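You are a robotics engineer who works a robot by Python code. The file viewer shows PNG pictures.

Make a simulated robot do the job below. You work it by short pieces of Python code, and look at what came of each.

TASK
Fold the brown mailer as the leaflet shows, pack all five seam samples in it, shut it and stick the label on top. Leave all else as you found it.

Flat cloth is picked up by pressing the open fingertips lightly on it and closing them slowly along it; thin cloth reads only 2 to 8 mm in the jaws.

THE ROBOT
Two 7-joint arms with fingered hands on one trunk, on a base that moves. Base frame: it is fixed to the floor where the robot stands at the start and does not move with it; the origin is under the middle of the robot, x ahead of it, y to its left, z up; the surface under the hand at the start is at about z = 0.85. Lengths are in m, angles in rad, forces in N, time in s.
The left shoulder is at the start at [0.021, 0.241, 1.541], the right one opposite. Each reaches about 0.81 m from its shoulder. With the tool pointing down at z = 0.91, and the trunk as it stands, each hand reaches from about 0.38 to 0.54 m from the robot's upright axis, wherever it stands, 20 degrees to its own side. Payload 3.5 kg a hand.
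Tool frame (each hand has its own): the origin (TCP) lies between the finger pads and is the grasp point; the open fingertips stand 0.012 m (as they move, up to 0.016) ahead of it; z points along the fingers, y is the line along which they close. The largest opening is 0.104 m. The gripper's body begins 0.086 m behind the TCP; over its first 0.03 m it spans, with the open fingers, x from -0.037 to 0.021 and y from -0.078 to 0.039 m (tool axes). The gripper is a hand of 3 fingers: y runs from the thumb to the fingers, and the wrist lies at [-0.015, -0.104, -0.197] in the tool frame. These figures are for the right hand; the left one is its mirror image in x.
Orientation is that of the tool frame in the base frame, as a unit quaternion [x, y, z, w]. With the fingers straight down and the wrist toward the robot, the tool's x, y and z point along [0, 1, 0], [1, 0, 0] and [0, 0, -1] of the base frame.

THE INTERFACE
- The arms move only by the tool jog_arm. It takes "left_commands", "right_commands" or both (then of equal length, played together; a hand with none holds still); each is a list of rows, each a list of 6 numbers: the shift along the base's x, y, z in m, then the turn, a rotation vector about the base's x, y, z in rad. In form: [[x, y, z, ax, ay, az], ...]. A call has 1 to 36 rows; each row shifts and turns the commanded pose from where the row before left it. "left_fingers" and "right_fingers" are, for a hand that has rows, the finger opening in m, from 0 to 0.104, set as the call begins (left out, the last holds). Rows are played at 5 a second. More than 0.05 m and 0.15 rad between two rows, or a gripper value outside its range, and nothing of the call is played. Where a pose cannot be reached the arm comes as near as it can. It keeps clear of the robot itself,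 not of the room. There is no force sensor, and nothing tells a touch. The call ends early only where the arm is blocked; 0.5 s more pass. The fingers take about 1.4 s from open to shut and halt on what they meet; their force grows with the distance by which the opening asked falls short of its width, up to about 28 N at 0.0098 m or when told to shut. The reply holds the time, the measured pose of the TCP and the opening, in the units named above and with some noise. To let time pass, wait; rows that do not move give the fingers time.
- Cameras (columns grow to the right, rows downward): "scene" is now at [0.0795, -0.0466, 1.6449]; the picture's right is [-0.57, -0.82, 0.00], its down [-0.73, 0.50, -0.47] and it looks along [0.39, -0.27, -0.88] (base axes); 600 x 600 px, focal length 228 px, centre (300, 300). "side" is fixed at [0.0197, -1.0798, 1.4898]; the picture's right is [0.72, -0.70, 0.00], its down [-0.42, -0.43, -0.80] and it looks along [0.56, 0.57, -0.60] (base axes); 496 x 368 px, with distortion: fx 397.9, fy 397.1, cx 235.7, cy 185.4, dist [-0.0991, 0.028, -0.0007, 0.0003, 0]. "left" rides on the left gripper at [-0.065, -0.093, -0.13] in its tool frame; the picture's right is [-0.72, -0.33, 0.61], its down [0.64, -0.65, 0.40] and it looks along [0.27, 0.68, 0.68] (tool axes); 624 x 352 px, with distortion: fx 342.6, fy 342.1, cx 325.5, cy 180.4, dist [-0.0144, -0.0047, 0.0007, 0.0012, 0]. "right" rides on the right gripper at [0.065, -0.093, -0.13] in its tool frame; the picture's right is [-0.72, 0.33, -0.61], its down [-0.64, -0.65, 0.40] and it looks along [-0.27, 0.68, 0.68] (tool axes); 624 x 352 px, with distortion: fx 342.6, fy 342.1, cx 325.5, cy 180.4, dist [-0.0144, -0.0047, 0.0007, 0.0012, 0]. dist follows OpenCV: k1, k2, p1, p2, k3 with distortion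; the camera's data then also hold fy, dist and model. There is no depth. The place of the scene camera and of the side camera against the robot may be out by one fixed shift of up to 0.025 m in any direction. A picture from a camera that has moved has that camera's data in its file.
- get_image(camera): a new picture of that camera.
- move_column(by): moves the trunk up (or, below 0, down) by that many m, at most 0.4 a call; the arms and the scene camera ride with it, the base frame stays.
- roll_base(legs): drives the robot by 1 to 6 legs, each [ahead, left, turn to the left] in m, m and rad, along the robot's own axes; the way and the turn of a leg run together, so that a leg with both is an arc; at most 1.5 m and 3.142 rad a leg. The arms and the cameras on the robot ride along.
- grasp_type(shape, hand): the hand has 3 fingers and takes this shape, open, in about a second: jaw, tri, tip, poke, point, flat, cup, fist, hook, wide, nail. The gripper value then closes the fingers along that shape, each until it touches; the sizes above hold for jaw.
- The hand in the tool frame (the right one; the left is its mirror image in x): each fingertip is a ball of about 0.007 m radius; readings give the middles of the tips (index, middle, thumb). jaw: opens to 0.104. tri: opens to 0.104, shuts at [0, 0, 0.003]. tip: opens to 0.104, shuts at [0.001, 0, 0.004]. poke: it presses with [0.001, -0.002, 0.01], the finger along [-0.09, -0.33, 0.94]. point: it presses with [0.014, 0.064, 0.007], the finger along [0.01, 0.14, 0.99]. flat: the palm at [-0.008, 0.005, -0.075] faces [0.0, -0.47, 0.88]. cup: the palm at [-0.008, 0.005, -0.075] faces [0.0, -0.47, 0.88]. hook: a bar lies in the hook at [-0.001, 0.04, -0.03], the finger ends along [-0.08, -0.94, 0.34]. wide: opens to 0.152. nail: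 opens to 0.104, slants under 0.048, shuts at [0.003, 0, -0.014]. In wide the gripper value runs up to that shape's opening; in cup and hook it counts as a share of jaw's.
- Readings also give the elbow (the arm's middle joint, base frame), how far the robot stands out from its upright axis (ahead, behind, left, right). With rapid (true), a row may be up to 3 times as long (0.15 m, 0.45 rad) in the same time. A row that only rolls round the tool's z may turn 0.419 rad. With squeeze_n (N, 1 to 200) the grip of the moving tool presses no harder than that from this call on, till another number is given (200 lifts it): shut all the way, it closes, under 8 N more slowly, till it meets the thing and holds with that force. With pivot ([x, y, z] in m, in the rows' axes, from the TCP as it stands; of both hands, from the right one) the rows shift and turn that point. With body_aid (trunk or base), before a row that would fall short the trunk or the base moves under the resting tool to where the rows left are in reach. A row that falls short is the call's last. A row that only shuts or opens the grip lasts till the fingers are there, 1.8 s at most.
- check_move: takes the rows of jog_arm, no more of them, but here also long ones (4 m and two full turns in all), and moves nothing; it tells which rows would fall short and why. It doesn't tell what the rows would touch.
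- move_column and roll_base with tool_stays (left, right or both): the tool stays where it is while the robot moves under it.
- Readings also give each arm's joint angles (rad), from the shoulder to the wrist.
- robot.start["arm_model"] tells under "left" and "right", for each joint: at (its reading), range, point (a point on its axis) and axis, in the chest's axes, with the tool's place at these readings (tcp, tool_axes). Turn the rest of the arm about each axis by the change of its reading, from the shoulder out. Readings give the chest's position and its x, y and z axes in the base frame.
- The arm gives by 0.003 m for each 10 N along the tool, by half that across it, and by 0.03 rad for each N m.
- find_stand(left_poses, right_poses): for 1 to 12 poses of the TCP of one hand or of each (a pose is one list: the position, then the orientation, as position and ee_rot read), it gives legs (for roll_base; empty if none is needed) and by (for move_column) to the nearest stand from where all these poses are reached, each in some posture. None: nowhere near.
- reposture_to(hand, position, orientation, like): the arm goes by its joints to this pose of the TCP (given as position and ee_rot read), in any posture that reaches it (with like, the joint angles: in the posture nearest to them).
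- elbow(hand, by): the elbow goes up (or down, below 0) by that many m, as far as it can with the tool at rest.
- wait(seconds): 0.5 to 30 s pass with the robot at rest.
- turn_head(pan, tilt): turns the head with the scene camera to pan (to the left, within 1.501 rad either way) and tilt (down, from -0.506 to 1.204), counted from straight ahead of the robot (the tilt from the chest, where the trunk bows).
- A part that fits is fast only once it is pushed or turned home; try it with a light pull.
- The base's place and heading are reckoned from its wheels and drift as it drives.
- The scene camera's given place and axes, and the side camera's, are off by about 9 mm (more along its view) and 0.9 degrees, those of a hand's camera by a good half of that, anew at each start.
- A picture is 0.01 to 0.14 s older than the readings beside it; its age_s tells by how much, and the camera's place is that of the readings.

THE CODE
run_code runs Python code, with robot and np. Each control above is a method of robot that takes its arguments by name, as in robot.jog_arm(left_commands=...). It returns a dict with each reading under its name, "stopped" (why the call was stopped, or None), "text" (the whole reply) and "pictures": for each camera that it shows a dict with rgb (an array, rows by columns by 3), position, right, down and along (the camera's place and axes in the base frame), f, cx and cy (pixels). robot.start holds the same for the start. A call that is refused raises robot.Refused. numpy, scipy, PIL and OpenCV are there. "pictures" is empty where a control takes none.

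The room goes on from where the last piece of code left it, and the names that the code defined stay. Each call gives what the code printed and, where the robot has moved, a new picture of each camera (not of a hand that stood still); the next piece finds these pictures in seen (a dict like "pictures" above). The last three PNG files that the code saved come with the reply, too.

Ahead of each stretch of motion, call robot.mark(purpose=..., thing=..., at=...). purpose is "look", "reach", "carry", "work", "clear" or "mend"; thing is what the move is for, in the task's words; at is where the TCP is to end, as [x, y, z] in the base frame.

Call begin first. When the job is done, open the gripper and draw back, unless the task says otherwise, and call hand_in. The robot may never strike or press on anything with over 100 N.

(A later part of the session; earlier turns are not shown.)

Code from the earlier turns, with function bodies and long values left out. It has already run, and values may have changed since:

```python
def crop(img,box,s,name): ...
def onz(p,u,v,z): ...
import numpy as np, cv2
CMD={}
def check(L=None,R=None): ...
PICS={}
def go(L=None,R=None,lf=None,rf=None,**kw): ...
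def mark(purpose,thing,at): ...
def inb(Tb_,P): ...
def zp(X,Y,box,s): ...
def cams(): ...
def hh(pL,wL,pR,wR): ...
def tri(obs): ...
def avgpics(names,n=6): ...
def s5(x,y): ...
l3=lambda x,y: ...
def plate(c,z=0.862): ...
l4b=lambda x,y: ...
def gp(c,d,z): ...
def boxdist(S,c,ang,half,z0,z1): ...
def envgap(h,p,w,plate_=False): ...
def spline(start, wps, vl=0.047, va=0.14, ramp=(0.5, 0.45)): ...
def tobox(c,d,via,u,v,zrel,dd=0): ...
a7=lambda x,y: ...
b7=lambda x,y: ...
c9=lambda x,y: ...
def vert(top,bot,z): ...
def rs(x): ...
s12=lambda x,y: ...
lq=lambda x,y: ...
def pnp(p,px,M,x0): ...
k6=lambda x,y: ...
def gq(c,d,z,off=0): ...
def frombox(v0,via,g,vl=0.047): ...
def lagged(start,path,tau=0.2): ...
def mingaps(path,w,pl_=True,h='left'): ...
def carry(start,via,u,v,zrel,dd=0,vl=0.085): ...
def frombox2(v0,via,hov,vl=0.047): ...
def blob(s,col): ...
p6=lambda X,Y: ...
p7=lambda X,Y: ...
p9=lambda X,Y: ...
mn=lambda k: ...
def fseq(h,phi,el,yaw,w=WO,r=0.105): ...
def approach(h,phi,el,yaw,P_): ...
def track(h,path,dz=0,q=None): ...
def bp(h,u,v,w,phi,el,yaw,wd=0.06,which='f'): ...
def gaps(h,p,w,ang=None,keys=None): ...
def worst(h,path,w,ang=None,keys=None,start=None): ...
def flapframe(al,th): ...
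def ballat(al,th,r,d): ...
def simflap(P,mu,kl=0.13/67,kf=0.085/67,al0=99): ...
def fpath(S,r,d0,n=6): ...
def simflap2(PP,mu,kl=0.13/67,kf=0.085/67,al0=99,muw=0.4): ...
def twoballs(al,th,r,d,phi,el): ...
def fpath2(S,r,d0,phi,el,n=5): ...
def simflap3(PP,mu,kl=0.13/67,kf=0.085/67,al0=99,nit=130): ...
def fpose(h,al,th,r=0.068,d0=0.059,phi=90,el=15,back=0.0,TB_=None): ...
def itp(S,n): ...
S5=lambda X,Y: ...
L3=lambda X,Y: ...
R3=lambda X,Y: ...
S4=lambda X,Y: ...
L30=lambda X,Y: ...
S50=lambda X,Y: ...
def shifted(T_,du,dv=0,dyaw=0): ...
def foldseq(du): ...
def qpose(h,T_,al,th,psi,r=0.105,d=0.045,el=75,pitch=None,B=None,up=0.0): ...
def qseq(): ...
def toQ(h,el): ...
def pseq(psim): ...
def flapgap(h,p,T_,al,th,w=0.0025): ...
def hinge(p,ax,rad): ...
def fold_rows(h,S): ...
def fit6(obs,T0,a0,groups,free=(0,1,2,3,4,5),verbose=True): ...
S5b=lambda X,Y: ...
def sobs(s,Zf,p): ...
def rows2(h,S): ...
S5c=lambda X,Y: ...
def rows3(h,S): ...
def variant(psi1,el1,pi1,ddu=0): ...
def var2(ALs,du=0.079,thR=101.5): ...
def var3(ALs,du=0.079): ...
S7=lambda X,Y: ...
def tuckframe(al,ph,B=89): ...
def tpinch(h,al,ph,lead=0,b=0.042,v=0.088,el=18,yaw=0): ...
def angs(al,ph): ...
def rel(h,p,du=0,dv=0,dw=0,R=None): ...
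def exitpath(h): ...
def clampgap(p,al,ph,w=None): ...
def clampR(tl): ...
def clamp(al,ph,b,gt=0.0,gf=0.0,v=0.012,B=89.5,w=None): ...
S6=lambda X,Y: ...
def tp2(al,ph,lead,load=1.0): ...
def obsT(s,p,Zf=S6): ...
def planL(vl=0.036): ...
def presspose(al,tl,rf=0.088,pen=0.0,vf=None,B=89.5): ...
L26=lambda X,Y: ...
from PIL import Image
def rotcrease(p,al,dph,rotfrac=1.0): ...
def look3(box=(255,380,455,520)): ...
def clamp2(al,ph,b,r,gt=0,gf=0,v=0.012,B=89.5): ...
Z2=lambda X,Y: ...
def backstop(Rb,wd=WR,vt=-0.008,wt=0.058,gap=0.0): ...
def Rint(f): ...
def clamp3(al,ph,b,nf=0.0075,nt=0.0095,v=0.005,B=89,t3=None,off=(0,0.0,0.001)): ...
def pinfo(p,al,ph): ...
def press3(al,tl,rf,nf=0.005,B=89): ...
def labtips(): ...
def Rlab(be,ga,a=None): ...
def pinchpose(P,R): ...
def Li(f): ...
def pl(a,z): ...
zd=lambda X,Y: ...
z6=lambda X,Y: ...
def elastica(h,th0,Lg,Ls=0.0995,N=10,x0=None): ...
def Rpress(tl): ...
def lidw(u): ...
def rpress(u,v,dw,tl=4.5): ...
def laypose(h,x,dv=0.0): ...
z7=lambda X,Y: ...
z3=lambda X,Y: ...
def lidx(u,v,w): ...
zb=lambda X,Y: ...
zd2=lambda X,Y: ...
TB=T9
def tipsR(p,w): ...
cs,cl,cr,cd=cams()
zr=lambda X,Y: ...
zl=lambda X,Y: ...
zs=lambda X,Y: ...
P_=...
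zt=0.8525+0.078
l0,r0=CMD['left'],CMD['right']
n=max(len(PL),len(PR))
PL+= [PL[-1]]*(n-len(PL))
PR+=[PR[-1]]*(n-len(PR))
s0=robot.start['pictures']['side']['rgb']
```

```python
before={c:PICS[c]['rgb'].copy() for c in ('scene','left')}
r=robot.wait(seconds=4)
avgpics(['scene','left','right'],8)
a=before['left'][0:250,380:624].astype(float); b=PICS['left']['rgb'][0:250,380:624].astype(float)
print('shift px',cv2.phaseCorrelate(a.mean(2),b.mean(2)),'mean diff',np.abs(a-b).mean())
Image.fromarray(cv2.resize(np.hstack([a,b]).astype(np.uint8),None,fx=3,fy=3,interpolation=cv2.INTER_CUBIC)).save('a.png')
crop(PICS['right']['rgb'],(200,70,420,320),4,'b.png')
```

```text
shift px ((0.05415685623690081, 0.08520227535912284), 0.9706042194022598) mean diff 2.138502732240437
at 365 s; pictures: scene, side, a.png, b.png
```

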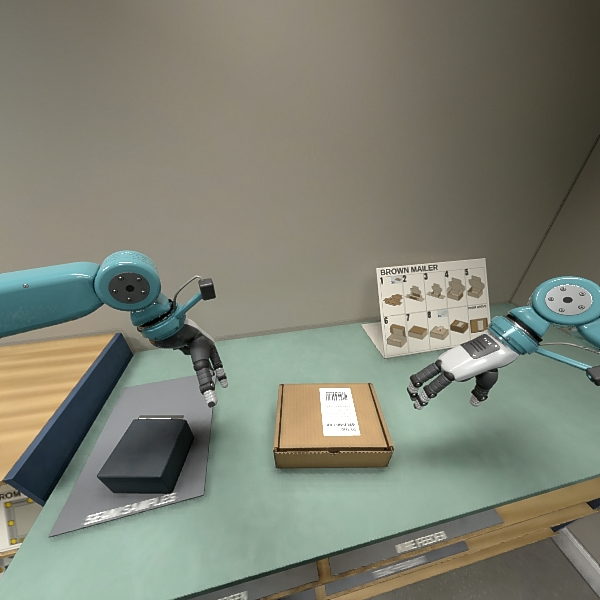

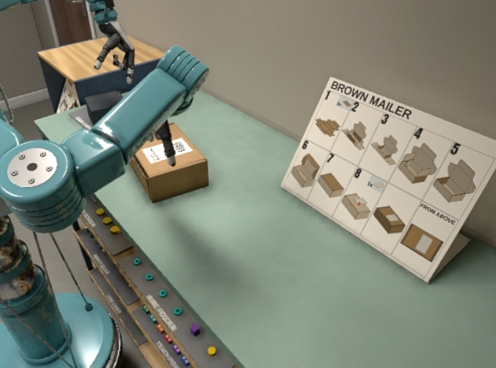

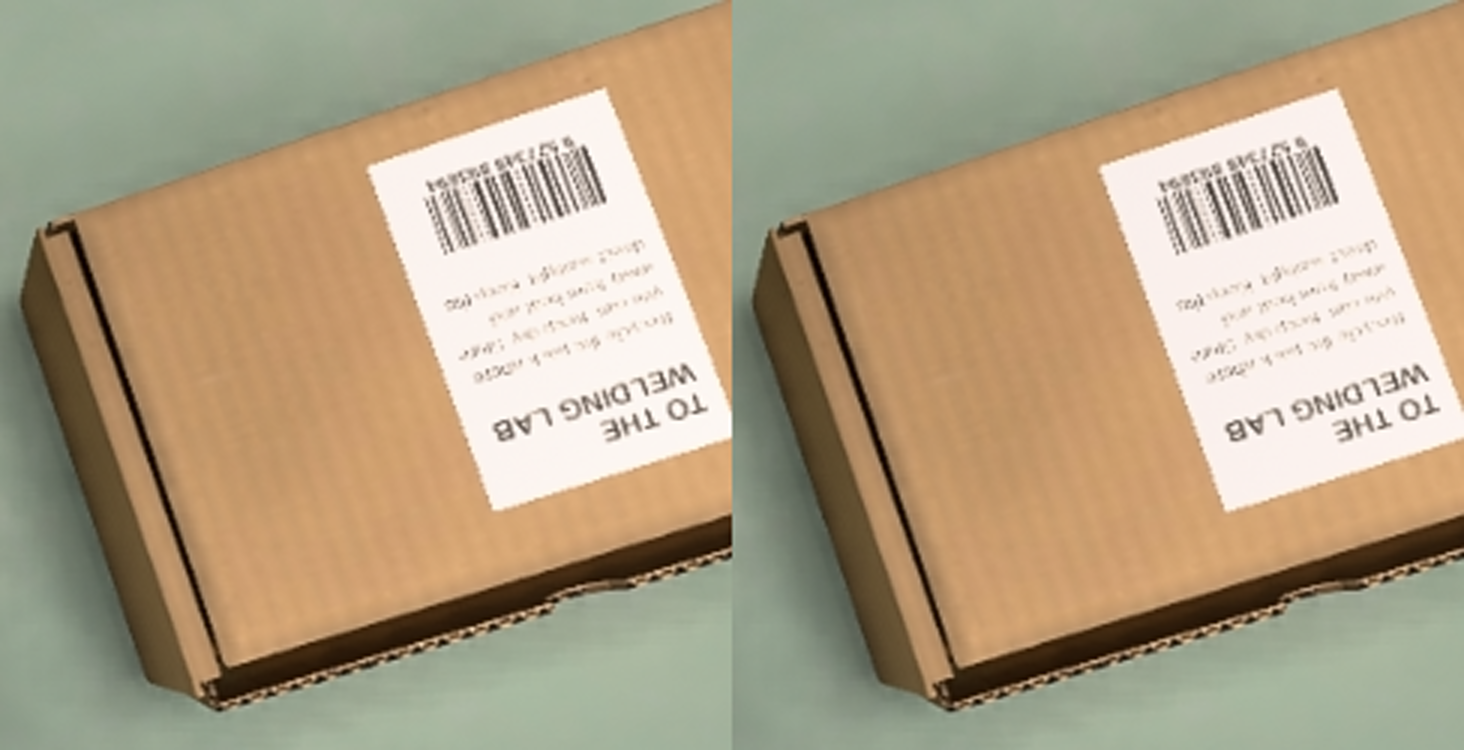

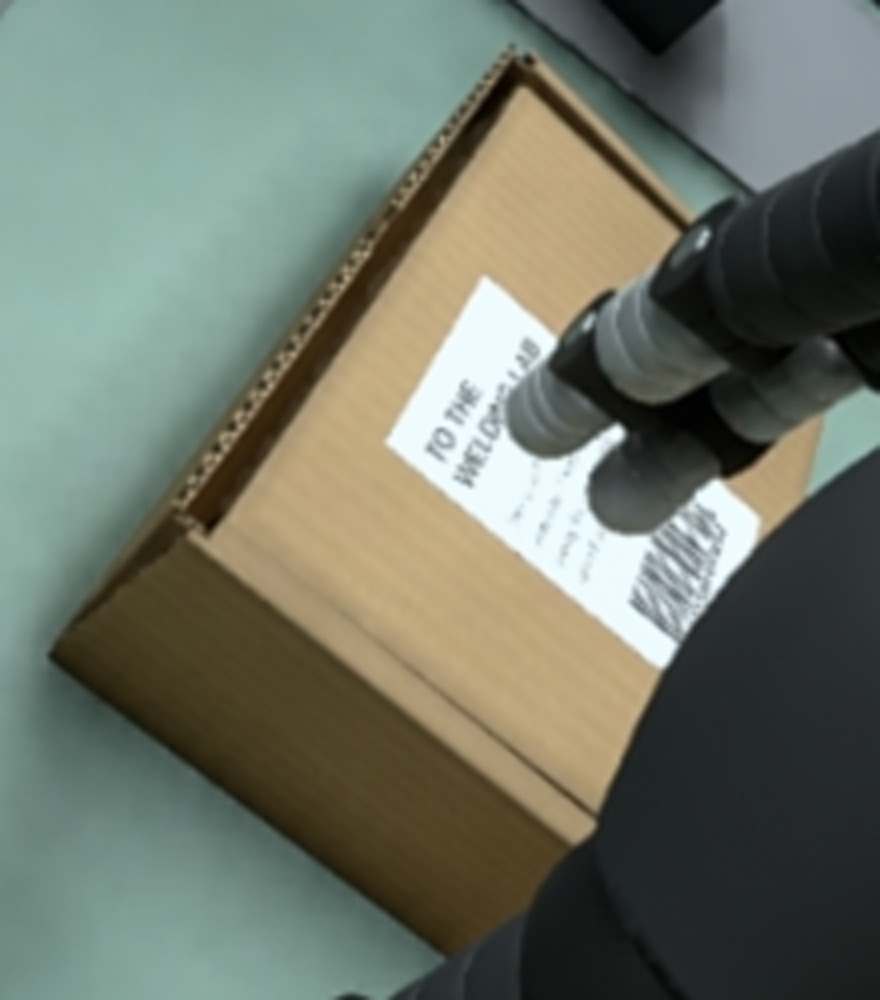

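Request:
hand_in()

```text
Handed in.
```

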